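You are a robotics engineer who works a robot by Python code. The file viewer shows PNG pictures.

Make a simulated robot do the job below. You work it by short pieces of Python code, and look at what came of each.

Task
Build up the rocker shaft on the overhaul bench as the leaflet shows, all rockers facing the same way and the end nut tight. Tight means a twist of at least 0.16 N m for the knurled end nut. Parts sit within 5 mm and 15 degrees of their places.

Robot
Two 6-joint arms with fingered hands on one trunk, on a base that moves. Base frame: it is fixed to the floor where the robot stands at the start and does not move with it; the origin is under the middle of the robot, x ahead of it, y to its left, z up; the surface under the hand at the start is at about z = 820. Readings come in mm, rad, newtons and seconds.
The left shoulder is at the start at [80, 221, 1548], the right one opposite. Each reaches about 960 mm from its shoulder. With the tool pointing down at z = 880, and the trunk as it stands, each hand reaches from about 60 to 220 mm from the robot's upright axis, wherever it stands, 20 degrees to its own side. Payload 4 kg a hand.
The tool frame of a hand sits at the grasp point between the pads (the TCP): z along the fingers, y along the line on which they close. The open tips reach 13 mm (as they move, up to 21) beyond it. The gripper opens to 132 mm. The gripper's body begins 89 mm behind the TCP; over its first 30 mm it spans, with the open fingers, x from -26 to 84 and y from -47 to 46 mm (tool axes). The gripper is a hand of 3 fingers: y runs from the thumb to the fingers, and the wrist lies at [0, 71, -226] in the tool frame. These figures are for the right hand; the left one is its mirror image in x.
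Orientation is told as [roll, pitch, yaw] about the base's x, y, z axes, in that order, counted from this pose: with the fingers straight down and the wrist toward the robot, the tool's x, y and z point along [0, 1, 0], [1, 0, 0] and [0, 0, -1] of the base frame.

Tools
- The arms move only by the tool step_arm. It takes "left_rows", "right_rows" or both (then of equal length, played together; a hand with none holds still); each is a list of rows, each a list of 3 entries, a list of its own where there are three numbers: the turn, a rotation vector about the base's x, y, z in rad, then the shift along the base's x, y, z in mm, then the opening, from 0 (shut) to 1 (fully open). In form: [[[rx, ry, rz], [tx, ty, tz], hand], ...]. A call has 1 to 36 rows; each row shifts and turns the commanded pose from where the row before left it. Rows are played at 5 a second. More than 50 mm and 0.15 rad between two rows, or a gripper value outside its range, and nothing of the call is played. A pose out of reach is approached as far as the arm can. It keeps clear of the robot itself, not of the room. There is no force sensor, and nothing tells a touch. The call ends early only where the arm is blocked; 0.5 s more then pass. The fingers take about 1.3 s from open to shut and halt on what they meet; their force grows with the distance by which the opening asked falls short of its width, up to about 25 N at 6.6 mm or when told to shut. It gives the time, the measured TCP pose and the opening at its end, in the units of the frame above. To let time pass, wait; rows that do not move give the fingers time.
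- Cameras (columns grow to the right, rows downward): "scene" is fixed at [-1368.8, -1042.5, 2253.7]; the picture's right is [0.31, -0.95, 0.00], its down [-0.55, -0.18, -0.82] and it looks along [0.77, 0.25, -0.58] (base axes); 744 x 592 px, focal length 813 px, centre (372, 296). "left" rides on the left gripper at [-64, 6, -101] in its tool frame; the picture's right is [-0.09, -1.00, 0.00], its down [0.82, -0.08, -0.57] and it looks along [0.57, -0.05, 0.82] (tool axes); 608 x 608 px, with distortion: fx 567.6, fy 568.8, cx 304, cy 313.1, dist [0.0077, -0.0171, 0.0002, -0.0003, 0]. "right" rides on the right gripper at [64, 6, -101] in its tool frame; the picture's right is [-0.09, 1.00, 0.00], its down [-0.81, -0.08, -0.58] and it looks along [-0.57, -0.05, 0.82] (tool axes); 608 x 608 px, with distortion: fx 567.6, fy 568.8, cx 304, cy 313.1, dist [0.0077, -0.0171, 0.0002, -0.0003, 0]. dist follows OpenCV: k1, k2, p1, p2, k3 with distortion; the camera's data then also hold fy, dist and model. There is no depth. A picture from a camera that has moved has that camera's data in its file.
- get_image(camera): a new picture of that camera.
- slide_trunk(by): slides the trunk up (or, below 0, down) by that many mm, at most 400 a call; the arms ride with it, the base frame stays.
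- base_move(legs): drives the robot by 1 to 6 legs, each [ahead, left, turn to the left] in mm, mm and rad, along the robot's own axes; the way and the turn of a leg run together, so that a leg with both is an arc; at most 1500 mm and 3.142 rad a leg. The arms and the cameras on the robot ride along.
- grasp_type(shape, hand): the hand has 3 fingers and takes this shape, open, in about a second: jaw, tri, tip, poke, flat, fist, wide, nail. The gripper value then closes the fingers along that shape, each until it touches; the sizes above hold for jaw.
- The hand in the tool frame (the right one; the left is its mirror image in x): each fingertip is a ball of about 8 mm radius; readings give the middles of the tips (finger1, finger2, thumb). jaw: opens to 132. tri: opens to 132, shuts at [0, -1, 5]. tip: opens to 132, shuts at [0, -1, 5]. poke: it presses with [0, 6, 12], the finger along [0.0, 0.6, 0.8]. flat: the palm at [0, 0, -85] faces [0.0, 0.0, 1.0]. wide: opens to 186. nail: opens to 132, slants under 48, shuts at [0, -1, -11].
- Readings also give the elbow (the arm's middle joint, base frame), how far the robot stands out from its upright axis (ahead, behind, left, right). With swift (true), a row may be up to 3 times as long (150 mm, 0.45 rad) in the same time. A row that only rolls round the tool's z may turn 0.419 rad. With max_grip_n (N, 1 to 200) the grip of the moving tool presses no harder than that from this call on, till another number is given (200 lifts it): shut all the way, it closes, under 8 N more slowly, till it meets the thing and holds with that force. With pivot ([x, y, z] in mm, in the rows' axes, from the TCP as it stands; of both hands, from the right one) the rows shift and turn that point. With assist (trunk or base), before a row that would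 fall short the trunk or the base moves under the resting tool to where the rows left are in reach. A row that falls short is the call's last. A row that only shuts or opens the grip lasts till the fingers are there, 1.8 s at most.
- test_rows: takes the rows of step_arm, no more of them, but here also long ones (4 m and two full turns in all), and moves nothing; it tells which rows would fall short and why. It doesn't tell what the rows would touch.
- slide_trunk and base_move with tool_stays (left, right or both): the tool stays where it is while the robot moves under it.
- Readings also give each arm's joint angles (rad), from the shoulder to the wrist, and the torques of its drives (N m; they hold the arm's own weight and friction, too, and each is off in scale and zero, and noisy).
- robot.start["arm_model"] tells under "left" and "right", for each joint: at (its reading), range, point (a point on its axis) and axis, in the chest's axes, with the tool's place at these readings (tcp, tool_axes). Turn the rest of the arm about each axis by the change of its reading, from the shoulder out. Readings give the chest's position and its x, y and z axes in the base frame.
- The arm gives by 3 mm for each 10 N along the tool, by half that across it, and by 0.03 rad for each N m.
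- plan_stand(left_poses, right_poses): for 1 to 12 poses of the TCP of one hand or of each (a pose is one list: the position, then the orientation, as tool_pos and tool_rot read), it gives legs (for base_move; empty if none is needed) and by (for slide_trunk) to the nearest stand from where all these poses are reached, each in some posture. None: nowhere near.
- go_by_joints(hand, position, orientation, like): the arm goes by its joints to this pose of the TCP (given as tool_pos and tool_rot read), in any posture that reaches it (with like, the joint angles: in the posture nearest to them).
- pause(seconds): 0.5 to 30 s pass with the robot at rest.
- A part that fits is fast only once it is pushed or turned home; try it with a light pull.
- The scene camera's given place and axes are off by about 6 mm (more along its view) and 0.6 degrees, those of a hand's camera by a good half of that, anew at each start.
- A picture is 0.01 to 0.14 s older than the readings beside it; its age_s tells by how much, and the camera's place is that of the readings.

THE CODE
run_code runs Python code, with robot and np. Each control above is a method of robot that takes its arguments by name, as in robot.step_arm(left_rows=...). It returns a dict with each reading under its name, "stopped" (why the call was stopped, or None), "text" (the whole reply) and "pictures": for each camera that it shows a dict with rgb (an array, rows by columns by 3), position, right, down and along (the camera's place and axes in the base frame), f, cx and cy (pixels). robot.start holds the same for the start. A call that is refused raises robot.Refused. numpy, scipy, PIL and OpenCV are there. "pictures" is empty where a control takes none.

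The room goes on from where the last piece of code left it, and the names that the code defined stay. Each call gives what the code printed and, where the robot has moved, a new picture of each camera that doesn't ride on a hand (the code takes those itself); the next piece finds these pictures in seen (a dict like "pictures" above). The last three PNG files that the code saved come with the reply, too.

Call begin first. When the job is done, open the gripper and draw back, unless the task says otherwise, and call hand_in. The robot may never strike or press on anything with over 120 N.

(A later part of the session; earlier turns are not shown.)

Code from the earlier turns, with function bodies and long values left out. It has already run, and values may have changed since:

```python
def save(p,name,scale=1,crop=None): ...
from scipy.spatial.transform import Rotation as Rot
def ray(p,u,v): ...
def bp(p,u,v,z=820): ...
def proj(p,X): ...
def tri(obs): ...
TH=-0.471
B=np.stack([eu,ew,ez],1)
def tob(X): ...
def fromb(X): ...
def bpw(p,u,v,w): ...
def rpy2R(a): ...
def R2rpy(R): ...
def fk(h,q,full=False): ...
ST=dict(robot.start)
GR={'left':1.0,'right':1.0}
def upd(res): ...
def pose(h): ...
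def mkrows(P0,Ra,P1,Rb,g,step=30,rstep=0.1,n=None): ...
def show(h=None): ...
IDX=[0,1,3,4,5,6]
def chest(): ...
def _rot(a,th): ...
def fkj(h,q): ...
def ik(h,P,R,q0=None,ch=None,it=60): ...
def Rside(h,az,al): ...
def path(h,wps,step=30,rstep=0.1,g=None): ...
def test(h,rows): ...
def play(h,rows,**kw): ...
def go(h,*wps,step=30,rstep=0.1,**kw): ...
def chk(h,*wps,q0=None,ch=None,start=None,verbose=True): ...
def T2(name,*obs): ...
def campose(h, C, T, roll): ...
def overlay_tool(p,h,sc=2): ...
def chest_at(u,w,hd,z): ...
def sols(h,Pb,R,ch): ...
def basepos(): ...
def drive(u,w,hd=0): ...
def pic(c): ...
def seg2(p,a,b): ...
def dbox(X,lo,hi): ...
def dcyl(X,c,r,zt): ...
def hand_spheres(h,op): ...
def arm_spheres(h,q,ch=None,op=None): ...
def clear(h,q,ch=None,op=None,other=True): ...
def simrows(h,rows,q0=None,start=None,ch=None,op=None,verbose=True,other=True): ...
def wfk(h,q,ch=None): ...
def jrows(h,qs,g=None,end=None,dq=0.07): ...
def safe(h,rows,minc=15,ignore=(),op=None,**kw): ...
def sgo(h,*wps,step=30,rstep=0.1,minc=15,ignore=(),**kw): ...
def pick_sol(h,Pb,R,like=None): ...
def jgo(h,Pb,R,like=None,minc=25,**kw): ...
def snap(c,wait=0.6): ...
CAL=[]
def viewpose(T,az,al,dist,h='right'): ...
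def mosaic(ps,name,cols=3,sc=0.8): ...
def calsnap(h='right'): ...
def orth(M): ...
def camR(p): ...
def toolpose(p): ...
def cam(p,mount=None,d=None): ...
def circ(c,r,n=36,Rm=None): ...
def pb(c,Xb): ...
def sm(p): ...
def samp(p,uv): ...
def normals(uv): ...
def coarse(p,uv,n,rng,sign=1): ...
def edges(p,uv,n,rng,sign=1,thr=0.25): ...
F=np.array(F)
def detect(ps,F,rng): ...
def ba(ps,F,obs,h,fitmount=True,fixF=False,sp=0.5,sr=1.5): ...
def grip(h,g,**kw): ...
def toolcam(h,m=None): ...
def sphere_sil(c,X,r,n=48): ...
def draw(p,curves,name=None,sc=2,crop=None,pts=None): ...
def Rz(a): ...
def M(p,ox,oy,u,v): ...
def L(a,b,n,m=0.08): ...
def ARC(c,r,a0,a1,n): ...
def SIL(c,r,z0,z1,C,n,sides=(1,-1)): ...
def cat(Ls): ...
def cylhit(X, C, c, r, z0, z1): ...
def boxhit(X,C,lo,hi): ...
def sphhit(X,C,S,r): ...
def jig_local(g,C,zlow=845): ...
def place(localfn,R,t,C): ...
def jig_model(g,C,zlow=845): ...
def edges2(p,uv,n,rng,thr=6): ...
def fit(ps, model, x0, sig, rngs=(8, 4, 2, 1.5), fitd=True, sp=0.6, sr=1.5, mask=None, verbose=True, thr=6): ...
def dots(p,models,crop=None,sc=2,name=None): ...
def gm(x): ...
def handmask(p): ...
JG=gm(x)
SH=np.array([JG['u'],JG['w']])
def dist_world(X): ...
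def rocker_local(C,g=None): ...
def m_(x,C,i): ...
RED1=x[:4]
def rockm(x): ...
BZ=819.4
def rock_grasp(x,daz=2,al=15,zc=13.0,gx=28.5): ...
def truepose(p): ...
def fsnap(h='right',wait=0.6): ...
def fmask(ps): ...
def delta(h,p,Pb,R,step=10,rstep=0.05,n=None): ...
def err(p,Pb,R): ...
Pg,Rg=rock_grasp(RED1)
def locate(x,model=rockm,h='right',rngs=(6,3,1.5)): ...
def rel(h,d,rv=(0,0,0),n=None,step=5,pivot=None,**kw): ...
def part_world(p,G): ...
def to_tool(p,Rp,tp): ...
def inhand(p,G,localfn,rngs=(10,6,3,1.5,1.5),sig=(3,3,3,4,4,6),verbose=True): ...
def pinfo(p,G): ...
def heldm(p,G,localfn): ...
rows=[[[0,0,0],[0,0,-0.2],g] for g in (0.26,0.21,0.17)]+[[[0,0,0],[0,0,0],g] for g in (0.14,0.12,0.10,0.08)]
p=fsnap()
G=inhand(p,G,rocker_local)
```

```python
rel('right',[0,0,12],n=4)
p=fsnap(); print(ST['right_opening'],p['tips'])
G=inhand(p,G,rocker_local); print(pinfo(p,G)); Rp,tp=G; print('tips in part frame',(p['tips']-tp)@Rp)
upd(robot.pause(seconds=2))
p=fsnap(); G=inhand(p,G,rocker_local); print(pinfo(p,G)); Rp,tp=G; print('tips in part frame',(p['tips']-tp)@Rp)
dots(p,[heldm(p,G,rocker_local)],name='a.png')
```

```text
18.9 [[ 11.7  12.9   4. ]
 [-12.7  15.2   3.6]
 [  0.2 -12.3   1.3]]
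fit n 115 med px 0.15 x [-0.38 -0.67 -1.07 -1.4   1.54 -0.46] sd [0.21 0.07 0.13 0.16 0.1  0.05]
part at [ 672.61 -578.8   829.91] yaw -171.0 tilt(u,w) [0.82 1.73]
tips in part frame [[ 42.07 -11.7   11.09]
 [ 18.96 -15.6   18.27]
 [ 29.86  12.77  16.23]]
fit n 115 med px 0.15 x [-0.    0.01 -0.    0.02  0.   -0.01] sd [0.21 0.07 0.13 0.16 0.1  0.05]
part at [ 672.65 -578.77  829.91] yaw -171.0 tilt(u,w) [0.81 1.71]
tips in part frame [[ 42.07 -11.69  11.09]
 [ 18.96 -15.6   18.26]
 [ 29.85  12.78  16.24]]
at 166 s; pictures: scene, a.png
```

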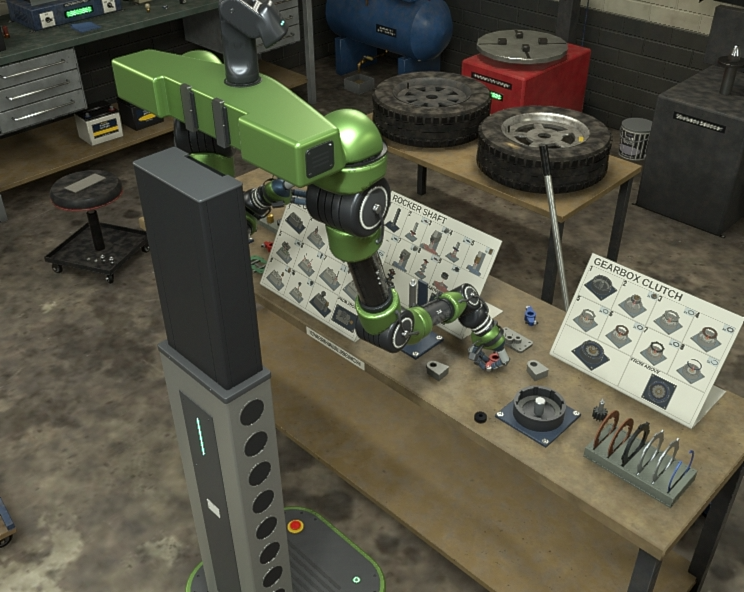

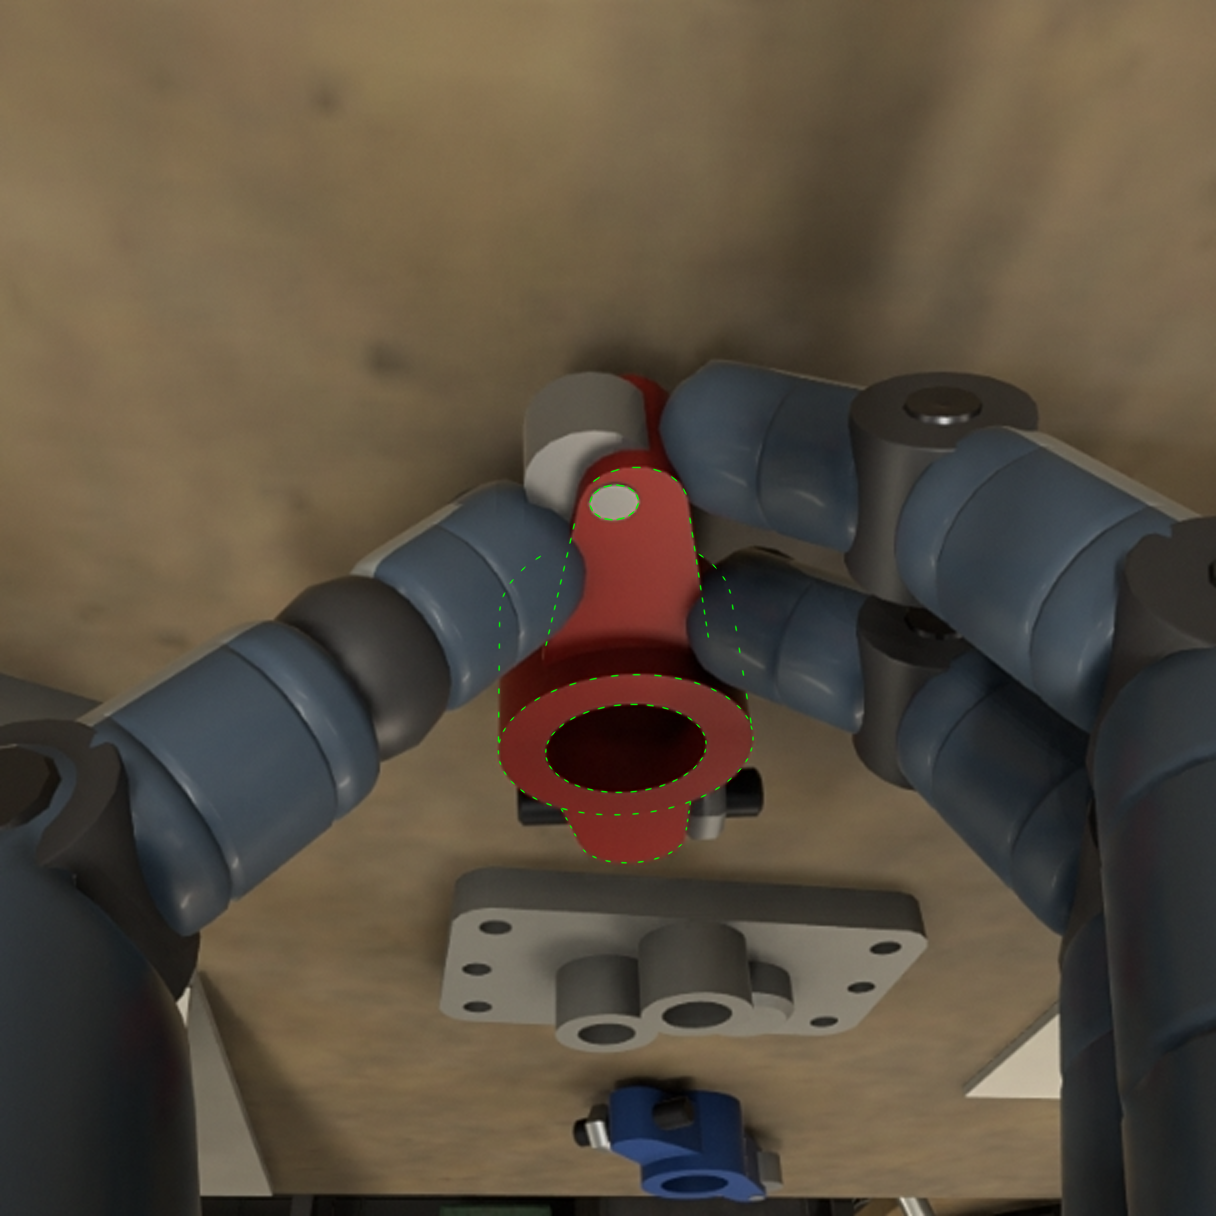

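```python
def hand_for(G,tp,yaw,tilt=None):
    Rp=Rz(np.radians(yaw)); Rb_=Rp@G[0].T
    return np.array(tp,float)-Rb_@G[1],B@Rb_
YAW=-98
Pt,Rt=hand_for(G,[SH[0],SH[1],1050],YAW); print(Pt)
P0,R0_=pose('right'); P0=tob(P0)
wps=[(P0+[0,0,60],None),(P0+[-20,0,200],None),(Pt+[0,-90,10],Rt),(Pt,Rt)]
simrows('right',path('right',wps,25,0.08))
Pl_,Rl_=hand_for(G,[SH[0],SH[1],846],YAW)
simrows('right',path('right',wps+[(Pl_,Rl_)],25,0.08),op=12)
qR=pick_sol('right',Pt,Rt,like=np.array([-.38,.2,0,1.8,0,-1.2,-2.6]))
YR,rR=arm_spheres('right',qR,op=12)
cands=[]
for C in [(370,-260,1080),(380,-230,1120),(400,-200,1100),(420,-180,1150),(360,-300,1060),(480,-130,1200)]:
  for roll in range(-180,180,30):
    Pb,R=campose('left',C,(SH[0],SH[1],1000),roll)
    for q,m in sols('left',Pb,R,chest()):
        if m<0.15: continue
        D=clear('left',q,other=False); Y,ry=arm_spheres('left',q); o=(np.linalg.norm(YR[:,None]-Y[None],axis=2)-rR[:,None]-ry[None]).min()
        if min(D.values())>35 and o>35: cands.append((C,roll,q)); print(C,roll,q[IDX],round(m,2),round(min(D.values())),round(o))
print(ST['left_joint angles'])
```

```text
[ 595.42 -368.86 1067.84]
right n 29 q [-0.39  0.16  1.83 -0.09 -1.27 -2.59] err 0.0 mar 0.22 jump 0.09 {'bench': 32, 'shaft': 38}
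right n 38 q [-0.39  0.15  1.23 -0.13 -0.67 -2.51] err 0.0 mar 0.22 jump 0.09 {'shaft': 6, 'post': 12, 'jig': 15, 'bench': 28}
(370, -260, 1080) -180 [-0.74 -0.34  2.11 -0.91 -1.49 -1.07] 0.45 63 88
(370, -260, 1080) -180 [-0.74 -0.34  2.11  2.23  1.49  2.08] 0.45 63 88
(370, -260, 1080) -150 [-0.94 -0.32  1.95 -1.34 -1.51 -1.18] 0.5 73 56
(370, -260, 1080) -150 [-0.94 -0.32  1.95  1.8   1.51  1.96] 0.5 73 56
(370, -260, 1080) -120 [-1.05 -0.31  1.75  1.42  1.47  1.84] 0.54 91 79
(370, -260, 1080) -120 [-1.05 -0.31  1.75 -1.72 -1.47 -1.3 ] 0.54 91 79
(370, -260, 1080) -90 [-1.05 -0.33  1.56  1.04  1.35  1.75] 0.65 81 51
(370, -260, 1080) -90 [-1.05 -0.32  1.56 -2.1  -1.35 -1.39] 0.65 81 51
(370, -260, 1080) -60 [-0.89 -0.36  1.43  0.55  1.17  1.74] 0.79 63 38
(370, -260, 1080) -60 [-0.89 -0.36  1.43 -2.59 -1.17 -1.4 ] 0.27 63 38
(370, -260, 1080) -30 [-0.52 -0.4   1.4  -0.22  1.03  1.96] 0.75 60 55
(370, -260, 1080) 0 [-0.08 -0.42  1.47  2.06 -1.14 -0.94] 0.73 66 82
(370, -260, 1080) 0 [-0.08 -0.42  1.47 -1.08  1.14  2.2 ] 0.73 66 82
(370, -260, 1080) 30 [ 0.15 -0.41  1.63  1.46 -1.3  -0.92] 0.71 77 100
(370, -260, 1080) 30 [ 0.15 -0.41  1.63 -1.68  1.3   2.22] 0.71 77 100
(370, -260, 1080) 60 [ 0.18 -0.4   1.83  1.01 -1.36 -0.98] 0.65 96 70
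(370, -260, 1080) 60 [ 0.18 -0.4   1.83 -2.14  1.36  2.16] 0.65 96 70
(370, -260, 1080) 90 [ 0.06 -0.4   2.02  0.56 -1.36 -1.02] 0.55 87 47
(370, -260, 1080) 90 [ 0.06 -0.4   2.02 -2.58  1.36  2.13] 0.28 87 47
(370, -260, 1080) 120 [-0.17 -0.39  2.15  0.08 -1.37 -1.01] 0.41 65 40
(370, -260, 1080) 150 [-0.47 -0.38  2.19 -0.43 -1.41 -1.01] 0.38 59 60
(370, -260, 1080) 150 [-0.47 -0.38  2.19  2.71  1.41  2.13] 0.15 59 60
(380, -230, 1120) -180 [-0.6  -0.33  2.23 -0.77 -1.47 -1.43] 0.34 69 89
(380, -230, 1120) -180 [-0.6  -0.33  2.23  2.37  1.47  1.71] 0.33 69 89
(380, -230, 1120) -150 [-0.82 -0.38  2.13 -1.2  -1.35 -1.48] 0.44 76 86
(380, -230, 1120) -150 [-0.82 -0.38  2.13  1.94  1.35  1.66] 0.44 76 86
(380, -230, 1120) -120 [-0.95 -0.43  1.98 -1.61 -1.21 -1.5 ] 0.58 90 89
(380, -230, 1120) -120 [-0.95 -0.43  1.98  1.53  1.21  1.64] 0.58 90 89
(380, -230, 1120) -90 [-0.94 -0.48  1.83 -2.07 -1.02 -1.46] 0.67 93 61
(380, -230, 1120) -90 [-0.94 -0.48  1.83  1.08  1.02  1.68] 0.67 93 61
(380, -230, 1120) -60 [-0.69 -0.53  1.71  0.33  0.81  1.97] 0.62 77 46
(380, -230, 1120) -30 [-0.2  -0.53  1.66  2.37 -0.97 -0.61] 0.49 70 57
(380, -230, 1120) -30 [-0.2  -0.53  1.66 -0.77  0.97  2.53] 0.47 70 57
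(380, -230, 1120) 0 [ 0.18 -0.46  1.68  1.71 -1.36 -0.54] 0.64 71 84
(380, -230, 1120) 0 [ 0.18 -0.46  1.68 -1.43  1.36  2.6 ] 0.4 71 84
(380, -230, 1120) 30 [ 0.29 -0.38  1.78  1.28 -1.59 -0.69] 0.41 79 108
(380, -230, 1120) 30 [ 0.29 -0.38  1.78 -1.86  1.59  2.45] 0.41 79 108
(380, -230, 1120) 60 [ 0.26 -0.32  1.92  0.91 -1.69 -0.87] 0.31 95 81
(380, -230, 1120) 60 [ 0.26 -0.32  1.92 -2.23  1.69  2.27] 0.31 95 81
(380, -230, 1120) 90 [ 0.14 -0.29  2.07  0.53 -1.72 -1.05] 0.29 97 58
(380, -230, 1120) 90 [ 0.14 -0.29  2.07 -2.61  1.72  2.09] 0.25 97 58
(380, -230, 1120) 120 [-0.07 -0.28  2.19  0.12 -1.68 -1.22] 0.33 79 47
(380, -230, 1120) 150 [-0.33 -0.3   2.26 -0.32 -1.59 -1.35] 0.31 70 62
(400, -200, 1100) -180 [-0.44 -0.39  2.21 -0.65 -1.17 -1.56] 0.35 42 96
(400, -200, 1100) -180 [-0.44 -0.39  2.21  2.49  1.17  1.58] 0.35 42 96
(400, -200, 1100) -150 [-0.67 -0.46  2.12 -1.18 -1.01 -1.44] 0.45 53 120
(400, -200, 1100) -150 [-0.67 -0.46  2.12  1.96  1.01  1.7 ] 0.45 53 120
(400, -200, 1100) -120 [-0.77 -0.51  1.96 -1.76 -0.91 -1.27] 0.61 72 95
(400, -200, 1100) -120 [-0.77 -0.51  1.96  1.38  0.91  1.87] 0.61 72 95
(400, -200, 1100) -90 [-0.68 -0.52  1.77  0.66  0.83  2.15] 0.63 65 68
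(400, -200, 1100) -90 [-0.68 -0.52  1.77 -2.48 -0.83 -1.  ] 0.38 65 68
(400, -200, 1100) -60 [-0.32 -0.5   1.61 -0.29  0.95  2.59] 0.42 49 52
(400, -200, 1100) -30 [ 0.09 -0.41  1.5   2.13 -1.35 -0.42] 0.66 41 63
(400, -200, 1100) -30 [ 0.09 -0.41  1.5  -1.01  1.35  2.72] 0.28 41 63
(400, -200, 1100) 0 [ 0.3  -0.31  1.49  1.66 -1.65 -0.59] 0.36 44 90
(400, -200, 1100) 0 [ 0.3  -0.31  1.49 -1.48  1.65  2.55] 0.36 44 90
(400, -200, 1100) 30 [ 0.36 -0.23  1.58  1.27 -1.78 -0.84] 0.23 57 115
(400, -200, 1100) 30 [ 0.36 -0.23  1.58 -1.87  1.78  2.31] 0.23 57 115
(400, -200, 1100) 60 [ 0.32 -0.19  1.74 -2.22  1.8   2.07] 0.21 77 87
(400, -200, 1100) 60 [ 0.32 -0.19  1.74  0.92 -1.8  -1.07] 0.21 77 87
(400, -200, 1100) 90 [ 0.21 -0.19  1.92  0.57 -1.74 -1.29] 0.26 69 64
(400, -200, 1100) 90 [ 0.21 -0.19  1.92 -2.57  1.74  1.85] 0.26 69 64
(400, -200, 1100) 120 [ 0.04 -0.23  2.09  0.21 -1.61 -1.47] 0.4 51 52
(400, -200, 1100) 150 [-0.18 -0.31  2.2  -0.18 -1.4  -1.58] 0.36 41 68
(420, -180, 1150) -180 [-0.35 -0.28  2.28 -0.5  -1.35 -1.95] 0.28 48 96
(420, -180, 1150) -180 [-0.35 -0.28  2.29  2.64  1.35  1.2 ] 0.22 48 96
(420, -180, 1150) -150 [-0.52 -0.43  2.26 -0.86 -0.96 -1.96] 0.3 55 123
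(420, -180, 1150) -150 [-0.52 -0.43  2.26  2.28  0.96  1.19] 0.3 55 123
(420, -180, 1150) -120 [-0.58 -0.55  2.16 -1.42 -0.58 -1.75] 0.4 72 104
(420, -180, 1150) -120 [-0.58 -0.55  2.16  1.72  0.58  1.4 ] 0.4 72 104
(420, -180, 1150) -90 [-0.41 -0.61  2.02  0.26  0.37  2.47] 0.53 84 77
(420, -180, 1150) -60 [-0.02 -0.57  1.87  2.23 -0.88  0.07] 0.58 64 61
(420, -180, 1150) -30 [ 0.29 -0.44  1.75  1.82 -1.45 -0.02] 0.56 51 66
(420, -180, 1150) 0 [ 0.4  -0.29  1.7   1.51 -1.81 -0.28] 0.2 49 90
(420, -180, 1150) 150 [-0.15 -0.15  2.22 -0.19 -1.68 -1.81] 0.33 52 71
(360, -300, 1060) -180 [-0.89 -0.27  1.99 -1.01 -1.67 -0.8 ] 0.34 71 44
(360, -300, 1060) -180 [-0.89 -0.27  1.99  2.13  1.67  2.34] 0.34 71 44
(360, -300, 1060) -120 [-1.11 -0.15  1.54  1.4   1.72  1.91] 0.29 102 54
(360, -300, 1060) -120 [-1.11 -0.15  1.54 -1.74 -1.72 -1.23] 0.29 102 54
(360, -300, 1060) -90 [-1.12 -0.15  1.33 -2.07 -1.62 -1.42] 0.38 89 44
(360, -300, 1060) -90 [-1.12 -0.15  1.33  1.07  1.62  1.72] 0.38 89 44
(360, -300, 1060) -60 [-1.04 -0.19  1.2   0.71  1.44  1.56] 0.56 70 35
(360, -300, 1060) -60 [-1.04 -0.19  1.2  -2.43 -1.44 -1.58] 0.43 70 35
(360, -300, 1060) -30 [-0.82 -0.28  1.2   0.23  1.17  1.5 ] 0.84 66 51
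(360, -300, 1060) 0 [-0.45 -0.38  1.34 -0.53  0.92  1.7 ] 0.77 74 81
(360, -300, 1060) 0 [-0.45 -0.38  1.34  2.61 -0.92 -1.44] 0.25 74 81
(360, -300, 1060) 30 [-0.13 -0.45  1.56  1.76 -0.9  -1.14] 0.7 87 92
(360, -300, 1060) 30 [-0.13 -0.45  1.56 -1.38  0.9   2.  ] 0.7 87 92
(360, -300, 1060) 60 [-0.04 -0.48  1.8   1.09 -0.95 -0.95] 0.67 108 62
(360, -300, 1060) 60 [-0.04 -0.48  1.8  -2.05  0.95  2.19] 0.67 108 62
(360, -300, 1060) 90 [-0.14 -0.49  2.01  0.49 -1.02 -0.77] 0.56 98 40
(360, -300, 1060) 90 [-0.14 -0.49  2.01 -2.66  1.02  2.37] 0.21 98 40
(360, -300, 1060) 120 [-0.39 -0.45  2.13 -0.09 -1.2  -0.62] 0.44 73 38
(360, -300, 1060) 150 [-0.66 -0.37  2.12 -0.58 -1.47 -0.63] 0.44 65 56
(360, -300, 1060) 150 [-0.66 -0.37  2.12  2.56  1.47  2.51] 0.3 65 56
(480, -130, 1200) -120 [-0.02 -0.49  2.29 -2.47  0.49 -0.78] 0.27 74 130
(480, -130, 1200) -120 [-0.02 -0.49  2.29  0.67 -0.49  2.37] 0.27 74 130
(480, -130, 1200) -90 [ 0.22 -0.5   2.15 -1.55  0.86 -1.98] 0.42 69 106
(480, -130, 1200) -90 [ 0.22 -0.5   2.15  1.59 -0.86  1.16] 0.42 69 106
(480, -130, 1200) -60 [ 0.41 -0.37  1.95  1.72 -1.44  0.71] 0.57 46 95
(480, -130, 1200) -60 [ 0.41 -0.37  1.95 -1.42  1.44 -2.43] 0.57 46 95
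[0.757, -0.192, 0.0, 1.899, 2.353, -1.864, 1.173]
at 166 s; pictures: none, as the robot has not moved
```

```python
LOBS=campose('left',(380,-230,1120),(SH[0],SH[1],990),30)
ok=jgo('left',*LOBS,like=np.array([0.29,-0.38,0,1.78,1.28,-1.59,-0.69]))
print(ok)
if ok: ok=safe('right',path('right',wps,25,0.08),minc=20,ignore=('bench',),op=12)
p=fsnap(); l=fsnap('left'); print(p['tips'])
G=inhand(p,G,rocker_local); print(pinfo(p,G))
dots(p,[heldm(p,G,rocker_local),lambda C:jig_model(JG,C)],name='a.png')
dots(l,[heldm(p,G,rocker_local),lambda C:jig_model(JG,C)],name='b.png')
```

```text
left n 28 q [ 0.3  -0.39  1.8   1.26 -1.61 -0.65] err 0.0 mar 0.15 jump 0.07 {'gp': 53}
True
right n 29 q [-0.39  0.16  1.83 -0.09 -1.27 -2.59] err 0.0 mar 0.22 jump 0.09 {'bench': 32, 'shaft': 36}
[[ 11.3   2.6   3.6]
 [-11.3   3.3   4. ]
 [  0.   -2.1   1.8]]
fit n 30 med px 0.39 x [ 1.17  0.44  0.15  0.92 -2.4   4.38] sd [0.17 0.66 0.35 0.41 0.42 0.14]
part at [ 599.42 -336.79 1051.8 ] yaw -93.7 tilt(u,w) [-2.41 -1.34]
at 180 s; pictures: scene, a.png, b.png
```

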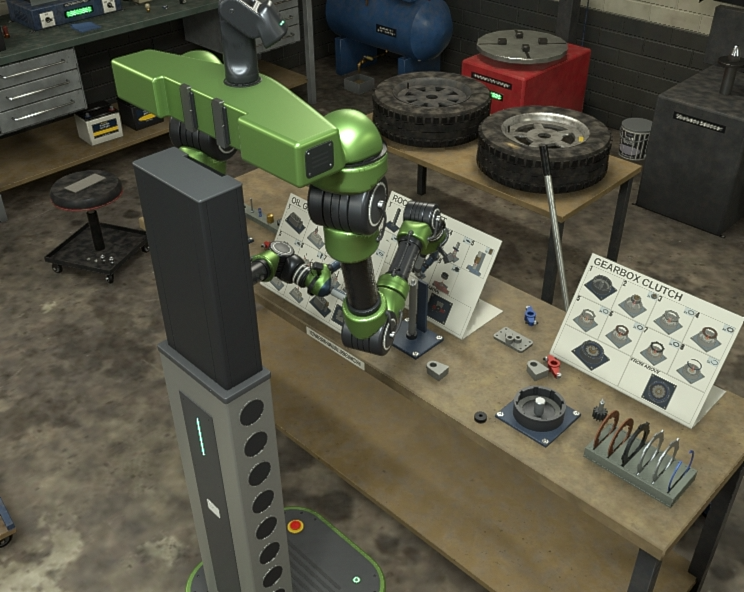

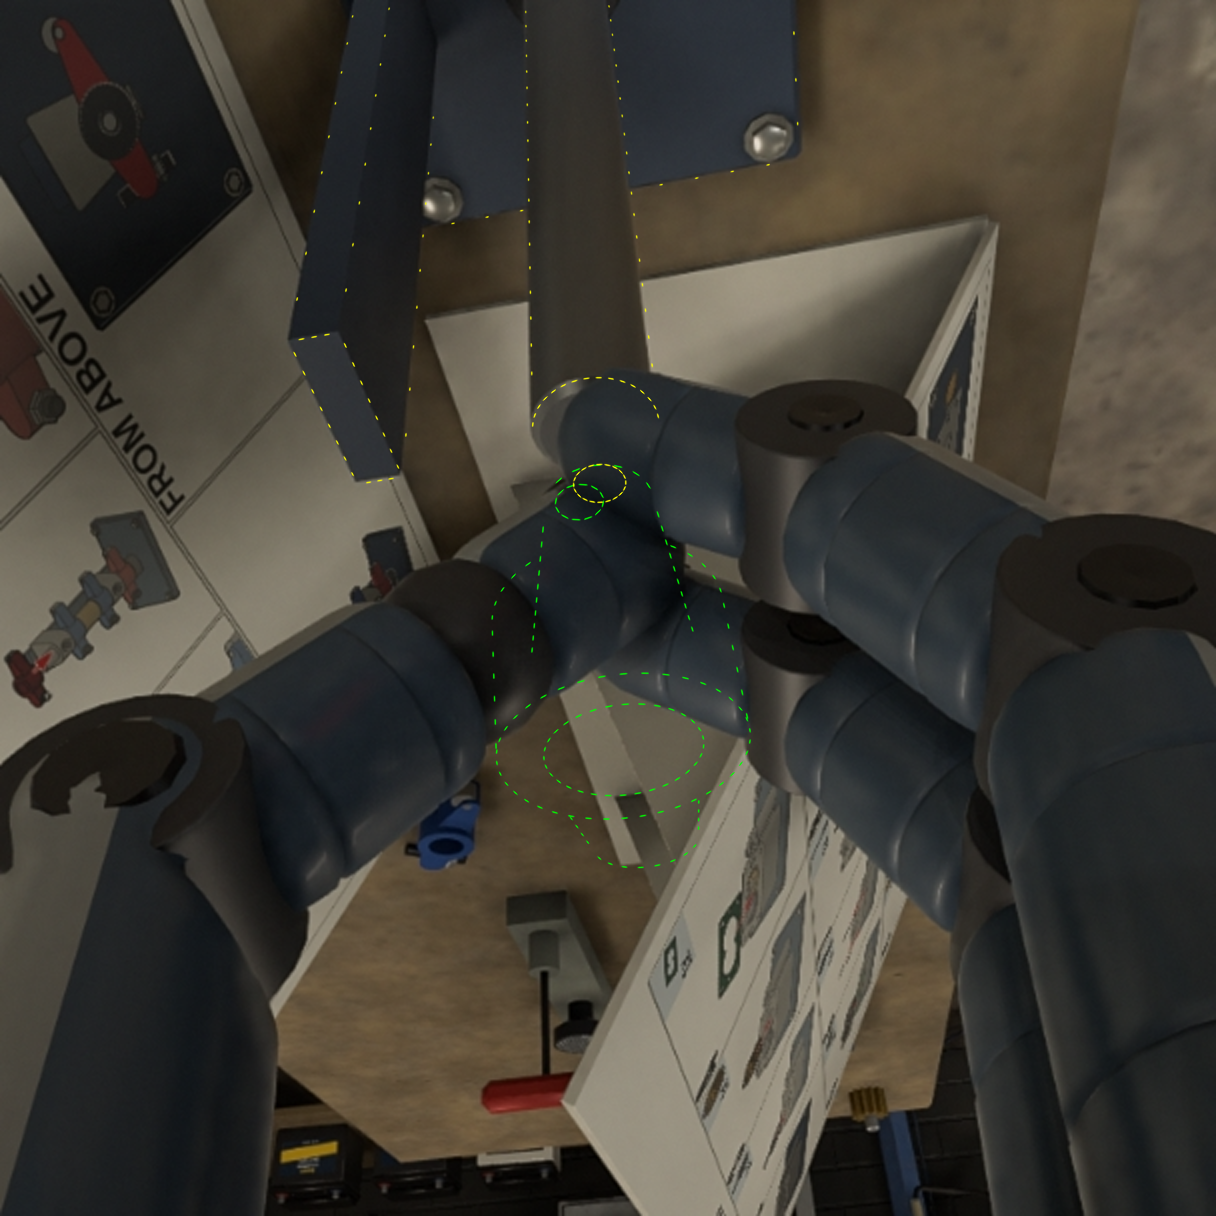

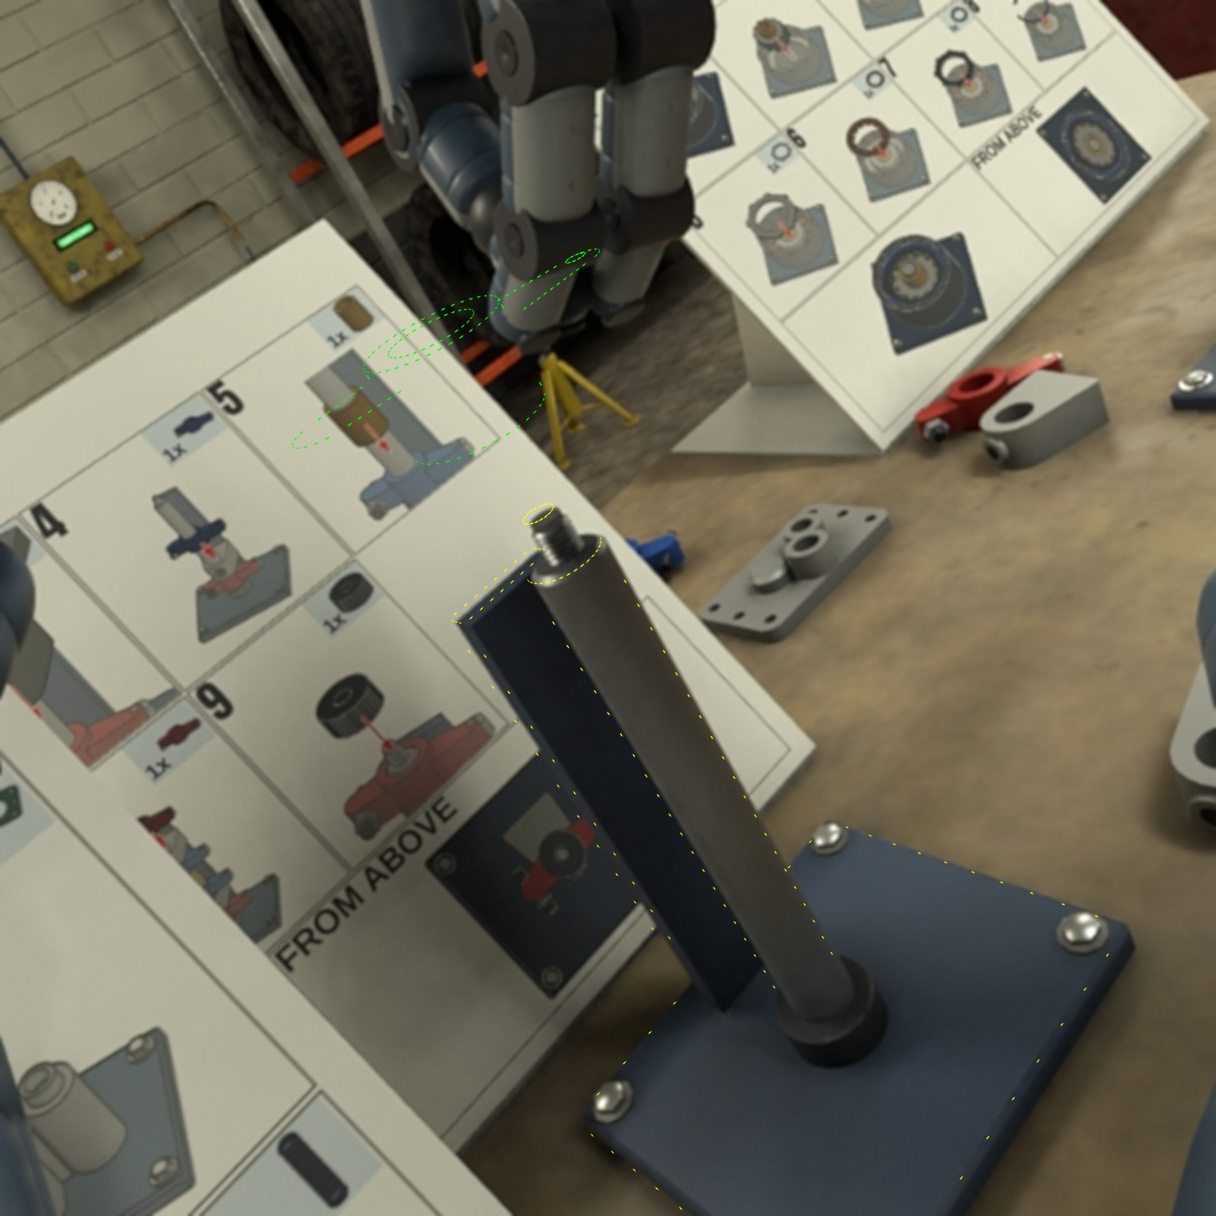

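```python
grip('right',0.6)
ok=sgo('right',([595,-470,1075],None)) and jgo('right',[640,-620,1020],Rside('right',215,5))
DV=[]
T=np.array([750,-680,830.])
grip('right',1.0)
for az,al,dist in [(215,10,290),(240,25,270),(200,0,260)]:
    if jgo('right',*viewpose(T,az,al,dist)): DV.append(fsnap())
mosaic(DV,'a.png',3,1); save(DV[1],'b.png',2)
```

```text
right n 4 q [-0.15  0.09  1.94  0.08 -1.31 -2.81] err 0.0 mar 0.19 jump 0.06 {}
right n 12 q [-0.08  0.28  1.53 -0.63 -1.5  -2.19] err 0.0 mar 0.25 jump 0.06 {}
right n 7 q [ 0.09  0.44  1.18 -0.64 -1.29 -2.26] err 0.0 mar 0.55 jump 0.06 {}
right n 6 q [-0.    0.59  0.87 -0.75 -1.08 -2.54] err 0.0 mar 0.46 jump 0.07 {}
right n 11 q [ 0.09  0.36  1.2  -0.65 -1.29 -1.91] err 0.0 mar 0.52 jump 0.06 {'clutch': 49}
at 194 s; pictures: scene, a.png, b.png
```

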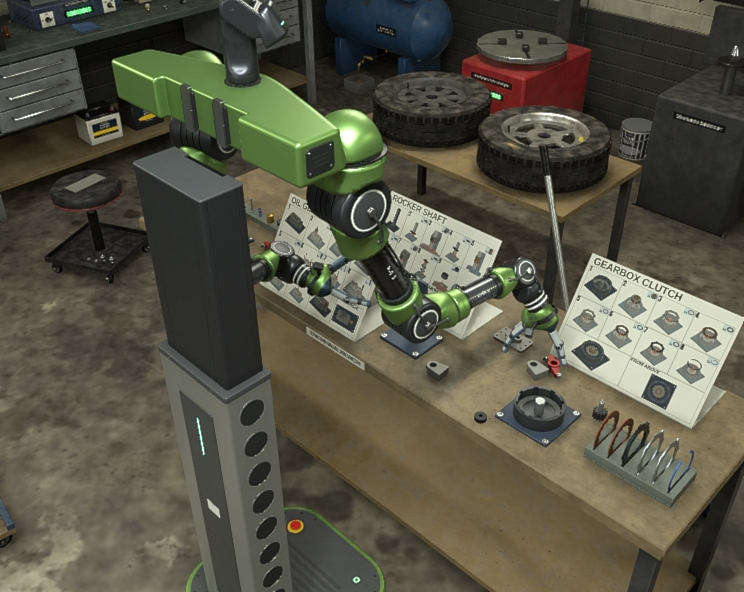

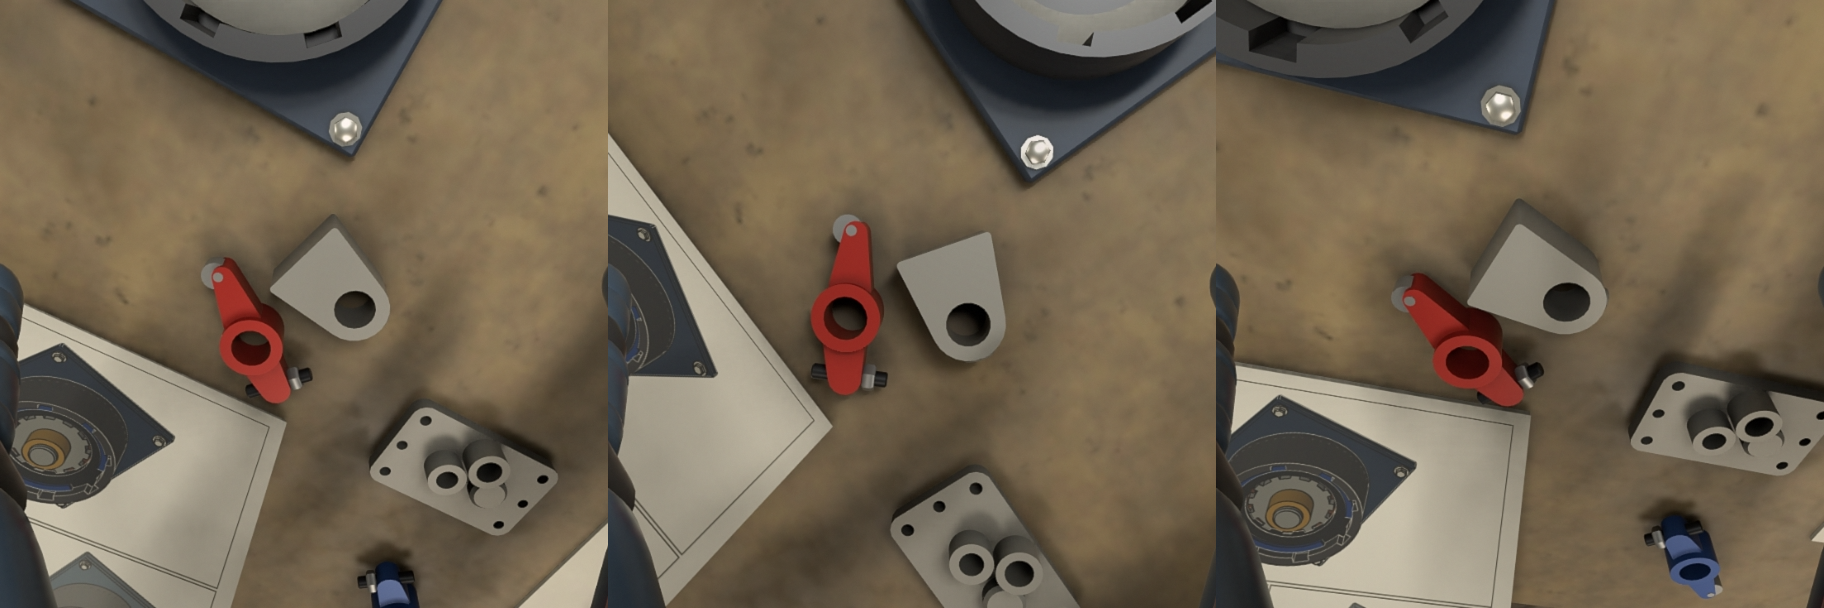

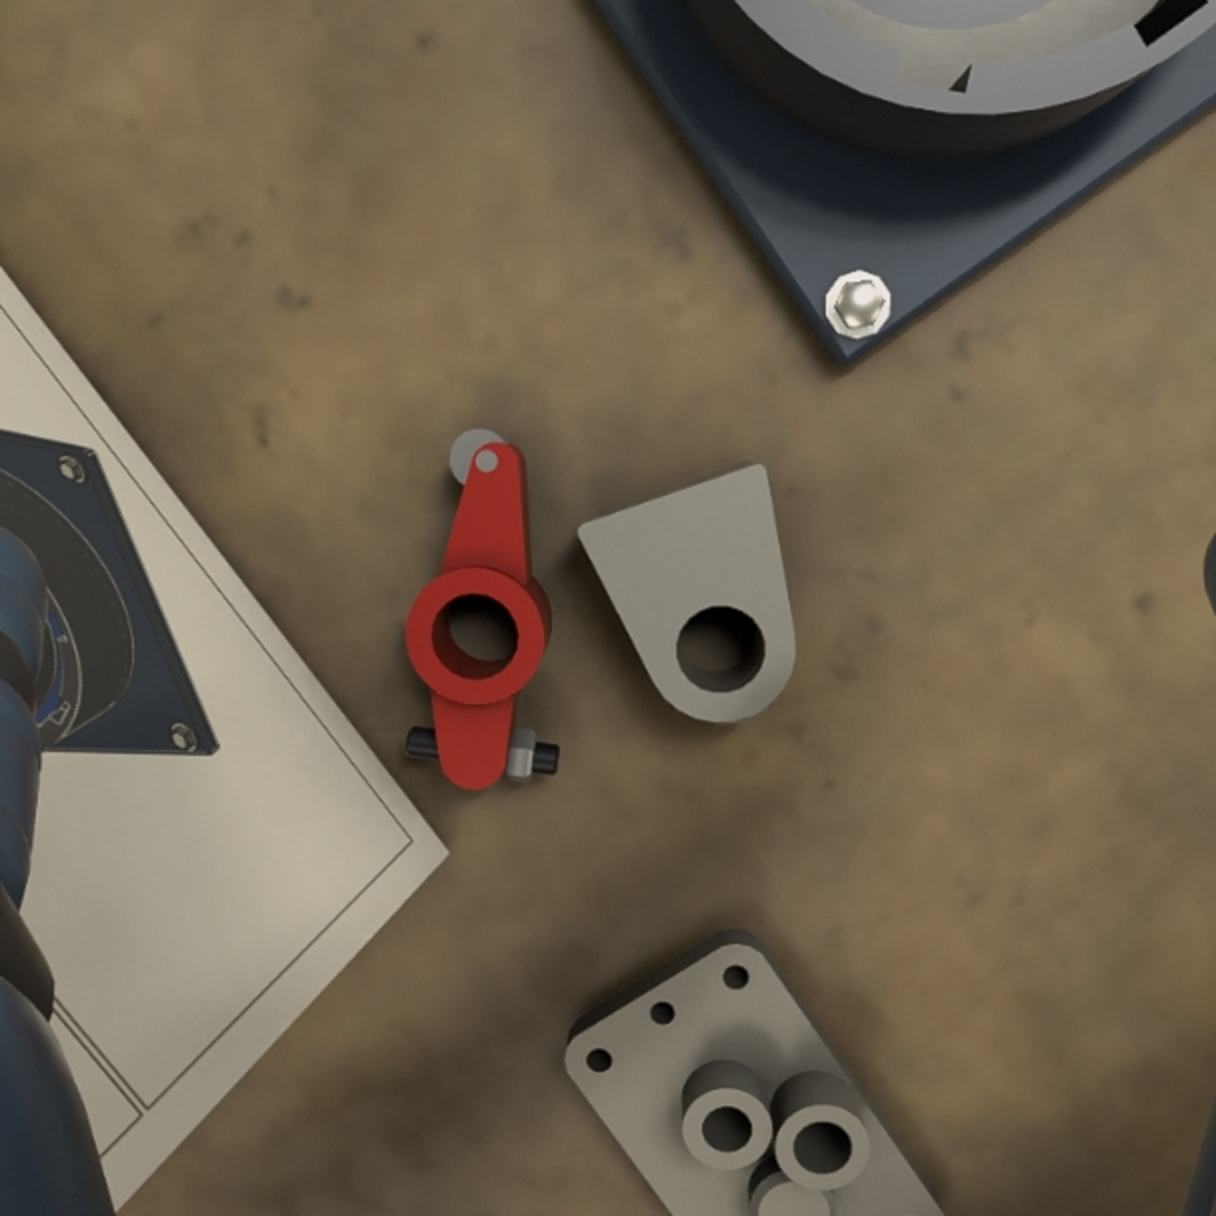

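```python
def b2(p,u,v,z,sc=2): return tob(bp(cam(p),(u-(sc-1)/2)/sc,(v-(sc-1)/2)/sc,z))
def azof(a,b): return np.degrees(np.arctan2(b[1]-a[1],b[0]-a[0]))
p=DV[1]; o=b2(p,475,636,841.5); pin=b2(p,486,461,837.8)
RED1=fit(DV,lambda x,C,i:rockm(x)(C),[o[0],o[1],BZ,azof(o,pin)-1.2],[3,3,0.3,4],rngs=(6,3,1.5))
o=b2(p,721,648,843.4); c1=b2(p,577,528,843.4); c2=b2(p,766,462,843.4); az=azof(o,(c1+c2)/2); print(o,az,Rz(-np.radians(az))@(c1-o),Rz(-np.radians(az))@(c2-o))
PD=dict(Rn=17.,rb=10.1,H=24.,xf=37.,wf=23.5)
def ped_local(C,g=None):
    g=g or PD; H=g['H']; Rn=g['Rn']; xf=g['xf']; wf=g['wf']
    D=np.hypot(xf,wf); a=np.arctan2(wf,xf)+np.arccos(Rn/D); tx,ty=Rn*np.cos(a),Rn*np.sin(a); ac=np.arctan2(C[1],C[0])
    Ls=[ARC([0,0,H],g['rb'],0,2*np.pi,32),ARC([0,0,H],Rn,a,2*np.pi-a,20),L([tx,ty,H],[xf,wf,H],14,.1),L([tx,-ty,H],[xf,-wf,H],14,.1),L([xf,-wf,H],[xf,wf,H],16,.1)]
    Ls+=[ARC([0,0,0],Rn,a,2*np.pi-a,16),L([tx,ty,0],[xf,wf,0],10,.1),L([tx,-ty,0],[xf,-wf,0],10,.1),L([xf,-wf,0],[xf,wf,0],10,.1)]
    S=SIL([0,0],Rn,0,H,C,6)
    X,T_=cat(Ls+S)
    vis=np.ones(len(X),bool); low=X[:,2]<0.5
    N=np.stack([T_[:,1],-T_[:,0],0*T_[:,0]],1); N*=np.sign(((X-[10,0,0])*N).sum(1))[:,None]
    vis&=~low|(((C-X)*N).sum(1)>0.08*np.linalg.norm(C-X,axis=1))
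    vis[-12:]&=X[-12:,0]<tx
    vis&=~sphhit(X,C,np.array([[-17.,0,12]]),np.array([8.]))|(X[:,2]>H-.5)
    return X,T_,vis
pk=list(PD)
ps=DV+[CAL[i] for i in (0,2,3,6,7,9)]
def m_(x,C,i): return place(lambda c:ped_local(c,dict(zip(pk,x[4:]))),Rz(np.radians(x[3])),x[:3],C)
x=fit(ps,m_,[o[0],o[1],BZ,az]+[PD[k] for k in pk],[2,2,.3,3]+[1]*len(pk),rngs=(4,2,1.5),fitd=False)
PD=dict(zip(pk,x[4:])); PED2=x[:4]
def pedm(x): return lambda C:place(ped_local,Rz(np.radians(x[3])),np.array(x[:3]),C)
platem=lambda C:(lambda X,T_:(X,T_,np.ones(len(X),bool)))(*cat([ARC(f[:3],f[3],0,2*np.pi,12) for f in F[:8]]))
dots(DV[1],[rockm(RED1),pedm(PED2),platem],name='a.png')
```

```text
fit n 437 med px 0.11 x [ 776.04 -697.43  819.48 -130.32] sd [0.37 0.37 0.24 0.07]
[ 730.5  -663.33  843.4 ] -106.05634234782252 [36.34 22.26  0.  ] [ 36.73 -22.26   0.  ]
fit n 1001 med px 0.23 x [ 730.44 -663.58  819.72 -105.82   16.95   10.09   24.29   36.95   22.39] sd [0.02 0.02 0.07 0.05 0.02 0.02 0.07 0.03 0.03]
at 194 s; pictures: a.png
```

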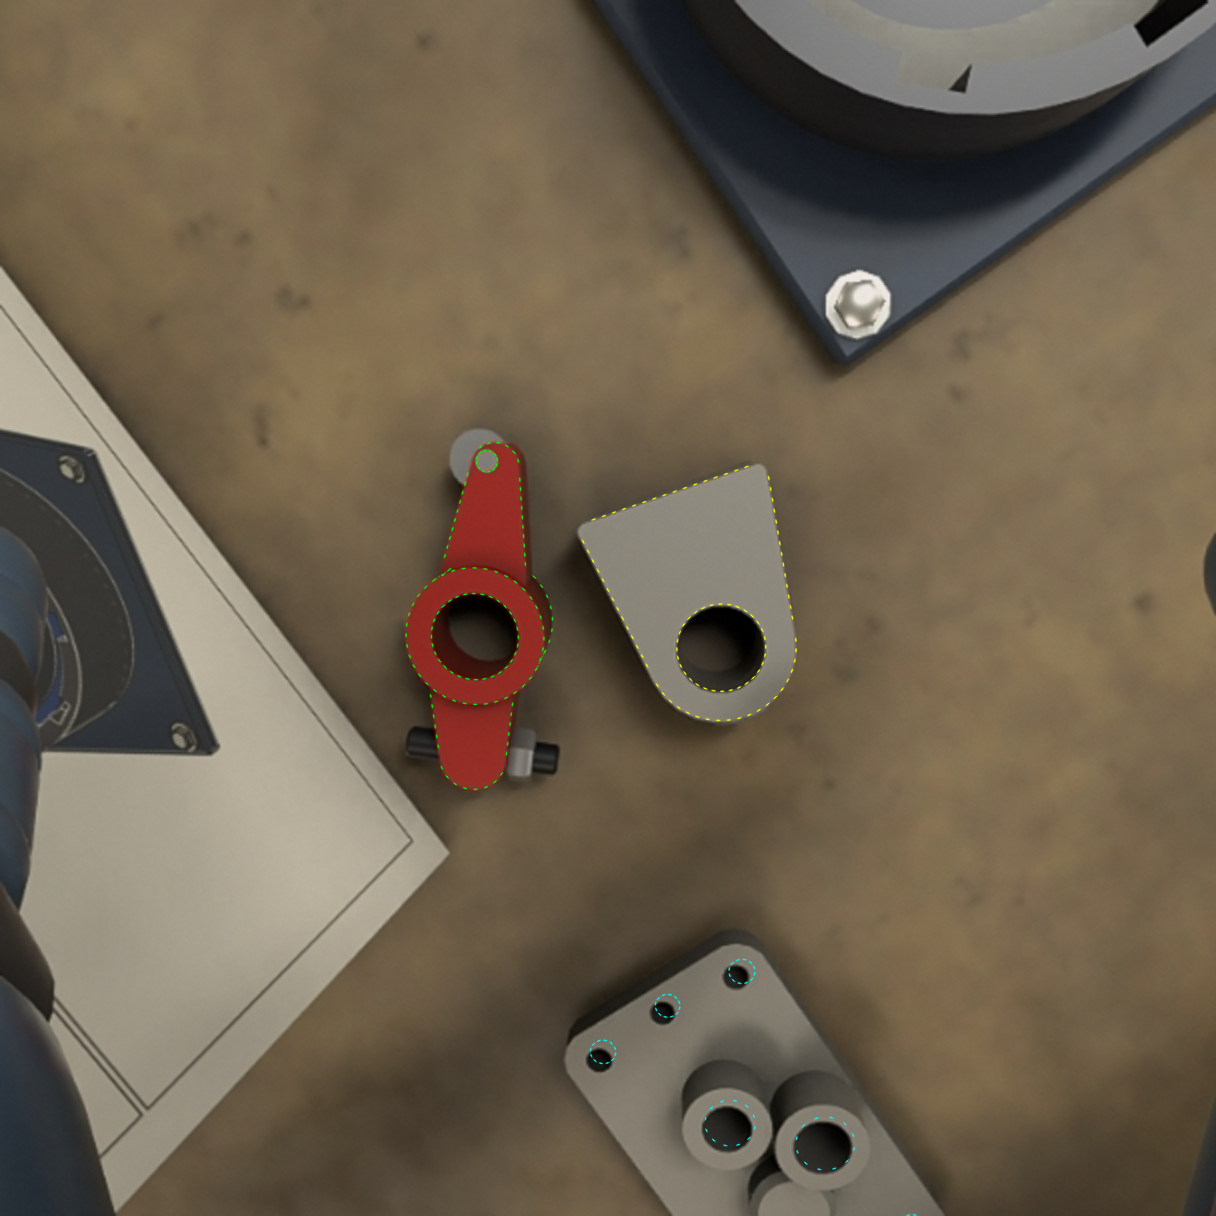

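```python
def ped_len_grasp(x,zc=10.5,al=0):
    R=Rside('right',x[3]-90,al); mid=np.array(x[:3])+Rz(np.radians(x[3]))@[11.3,0,zc]
    return mid-tob(R@[0,0,4.8]),R
def approach(x,model,Pg,Rg,h='right',hs=(25,5),verbose=True):
    p=locate(x,model,h)
    for dz in list(hs[1:])+[0]:
        if not play(h,delta(h,p,Pg+[0,0,dz],Rg,step=6 if dz else 3)): break
        p=locate(x,model,h)
        if verbose: print('d',p['d'],'err',err(p,Pg,Rg))
    return p
grip('right',0.56)
Pg,Rg=ped_len_grasp(PED2); print(Pg)
ok=sgo('right',(Pg+[-30,0,90],Rg),(Pg+[0,0,30],Rg),op=74)
if ok:
    p=locate(PED2,pedm); print(p['d'],err(p,Pg,Rg))
    simrows('right',delta('right',p,Pg,Rg))
    P_,R_=pose('right'); dots(p,[pedm(PED2),rockm(RED1)],name='a.png')
```

```text
[ 727.36 -674.45  835.02]
right n 10 q [ 0.03  0.87  0.12 -0.68 -1.26 -1.03] err 50.8 mar 0.09 jump 0.50 {'clutch': 18, 'plate': 52, 'bench': 54}
REFUSED by own check 50.81429766254105 {}
at 196 s; pictures: scene
```

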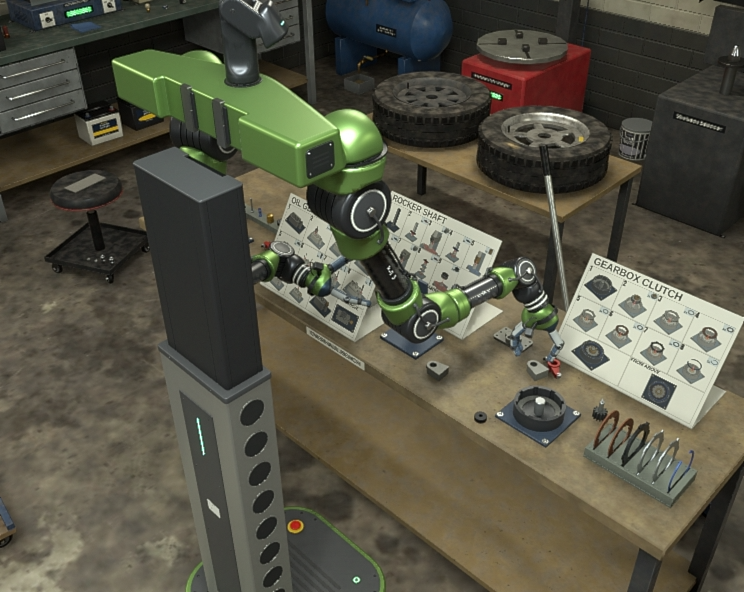

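```python
for st in [(57,-371,0,1548),(57,-371,0,1500),(110,-371,0,1548),(110,-371,0,1510),(110,-420,0,1548)]:
    ch=chest_at(*st); print(st)
    for n,(Pb,R) in dict(p0=ped_len_grasp(PED2),p8=ped_len_grasp(PED2,al=-8),red=rock_grasp(RED1,al=11),put=([550,-590,835],Rside('right',262,0)),rock_hi=([597,-366,1050],Rside('right',268,-11))).items():
        print('   ',n,[(np.round(q[IDX],2).tolist(),round(m,2)) for q,m in sols('right',Pb,R,ch) if q[5]<0])
```

```text
(57, -371, 0, 1548)
    p0 []
    p8 []
    red []
    put [([-0.03, -0.04, 1.39, -0.18, -0.67, -2.87], 0.13)]
    rock_hi [([-0.44, 0.17, 1.76, -0.17, -1.23, -2.6], 0.4)]
(57, -371, 0, 1500)
    p0 []
    p8 []
    red [([0.22, 0.63, 0.56, -0.32, -0.5, -2.4], 0.52)]
    put [([-0.03, -0.08, 1.57, -0.15, -0.81, -2.91], 0.1)]
    rock_hi [([-0.44, 0.21, 1.86, -0.17, -1.37, -2.62], 0.38)]
(110, -371, 0, 1548)
    p0 []
    p8 []
    red [([0.24, 0.48, 0.66, -0.31, -0.45, -2.41], 0.6)]
    put [([-0.04, -0.18, 1.53, -0.18, -0.67, -2.86], 0.14)]
    rock_hi [([-0.5, 0.05, 1.91, -0.21, -1.27, -2.55], 0.45)]
(110, -371, 0, 1510)
    p0 [([0.03, 0.74, 0.31, -0.7, -1.33, -1.06], 0.28)]
    p8 [([0.01, 0.52, 0.72, -0.72, -1.39, -1.07], 0.62)]
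    red [([0.24, 0.4, 0.91, -0.24, -0.62, -2.5], 0.5)]
    put [([-0.04, -0.21, 1.67, -0.16, -0.78, -2.89], 0.11)]
    rock_hi [([-0.5, 0.08, 1.99, -0.2, -1.38, -2.57], 0.43)]
(110, -420, 0, 1548)
    p0 []
    p8 []
    red [([0.14, 0.44, 0.73, -0.41, -0.51, -2.25], 0.7)]
    put [([-0.2, -0.17, 1.52, -0.33, -0.71, -2.62], 0.38)]
    rock_hi [([-0.6, 0.11, 1.83, -0.28, -1.28, -2.45], 0.55)]
at 196 s; pictures: none, as the robot has not moved
```

```python
def drive(u,w,hd=0,**kw):
    x,y,h0=ST['robot x, y, heading']; d=fromb([u,w,0])[:2]-[x,y]
    c,s_=np.cos(h0),np.sin(h0); legs=[]
    if np.linalg.norm(d)>3: legs.append([float(c*d[0]+s_*d[1]),float(-s_*d[0]+c*d[1]),0.0])
    dh=float(TH+np.radians(hd)-h0)
    if abs(dh)>0.01: legs.append([0,0,dh])
    res=upd(robot.base_move(legs=legs,**kw)); print('base',np.round(basepos(),1),res['stopped'])
def trunk(z,**kw):
    res=upd(robot.slide_trunk(by=float(z-ST['chest position'][2]),**kw)); print('chest',ST['chest position'],res['stopped'])
sgo('right',([600,-600,1020],Rside('right',195,-5)))
drive(110,-410,tool_stays='left'); trunk(1495,tool_stays='left'); show()
print({k:round(v) for k,v in clear('left',np.array(ST['left_joint angles'])).items() if v<120})
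Pg,Rg=ped_len_grasp(PED2,al=-4)
ok=sgo('right',(Pg+[-30,20,90],Rg),(Pg+[0,0,30],Rg),op=74)
if ok:
    p=locate(PED2,pedm); print(p['d'],err(p,Pg,Rg))
    simrows('right',delta('right',p,Pg,Rg))
    dots(p,[pedm(PED2),rockm(RED1)],name='a.png')
```

```text
right n 5 q [-0.12  0.15  1.71 -0.68 -1.64 -1.81] err 0.0 mar 0.37 jump 0.11 {}
base [  69.3 -380.9    0. ] None
chest [-105.4, -373.0, 1549.4] None
left pos [ 294.2 -463.7 1069.2] bench [ 472.58 -279.71 1069.2 ] rot [-1.64, -0.552, 0.385] open 131.8 q [0.384, -0.429, 0.0, 1.82, 1.246, -1.681, -0.702]
right pos [ 272.9 -824.6 1020.6] bench [ 617.37 -610.98 1020.6 ] rot [-0.085, 0.003, 1.362] open 72.9 q [-0.129, 0.14, 0.0, 1.723, -0.686, -1.644, -1.803]
t 199.8 stopped None base [-111.1, -370.9, -0.471] chest [-105.4, -373.0, 1549.4]
{'gp': 84, 'gpg0': 117}
right n 9 q [ 0.    0.69  0.43 -0.69 -1.35 -1.04] err 21.1 mar 0.32 jump 0.35 {'clutch': 27, 'plate': 35, 'bench': 43}
REFUSED by own check 21.14154808373649 {}
at 200 s; pictures: scene
```

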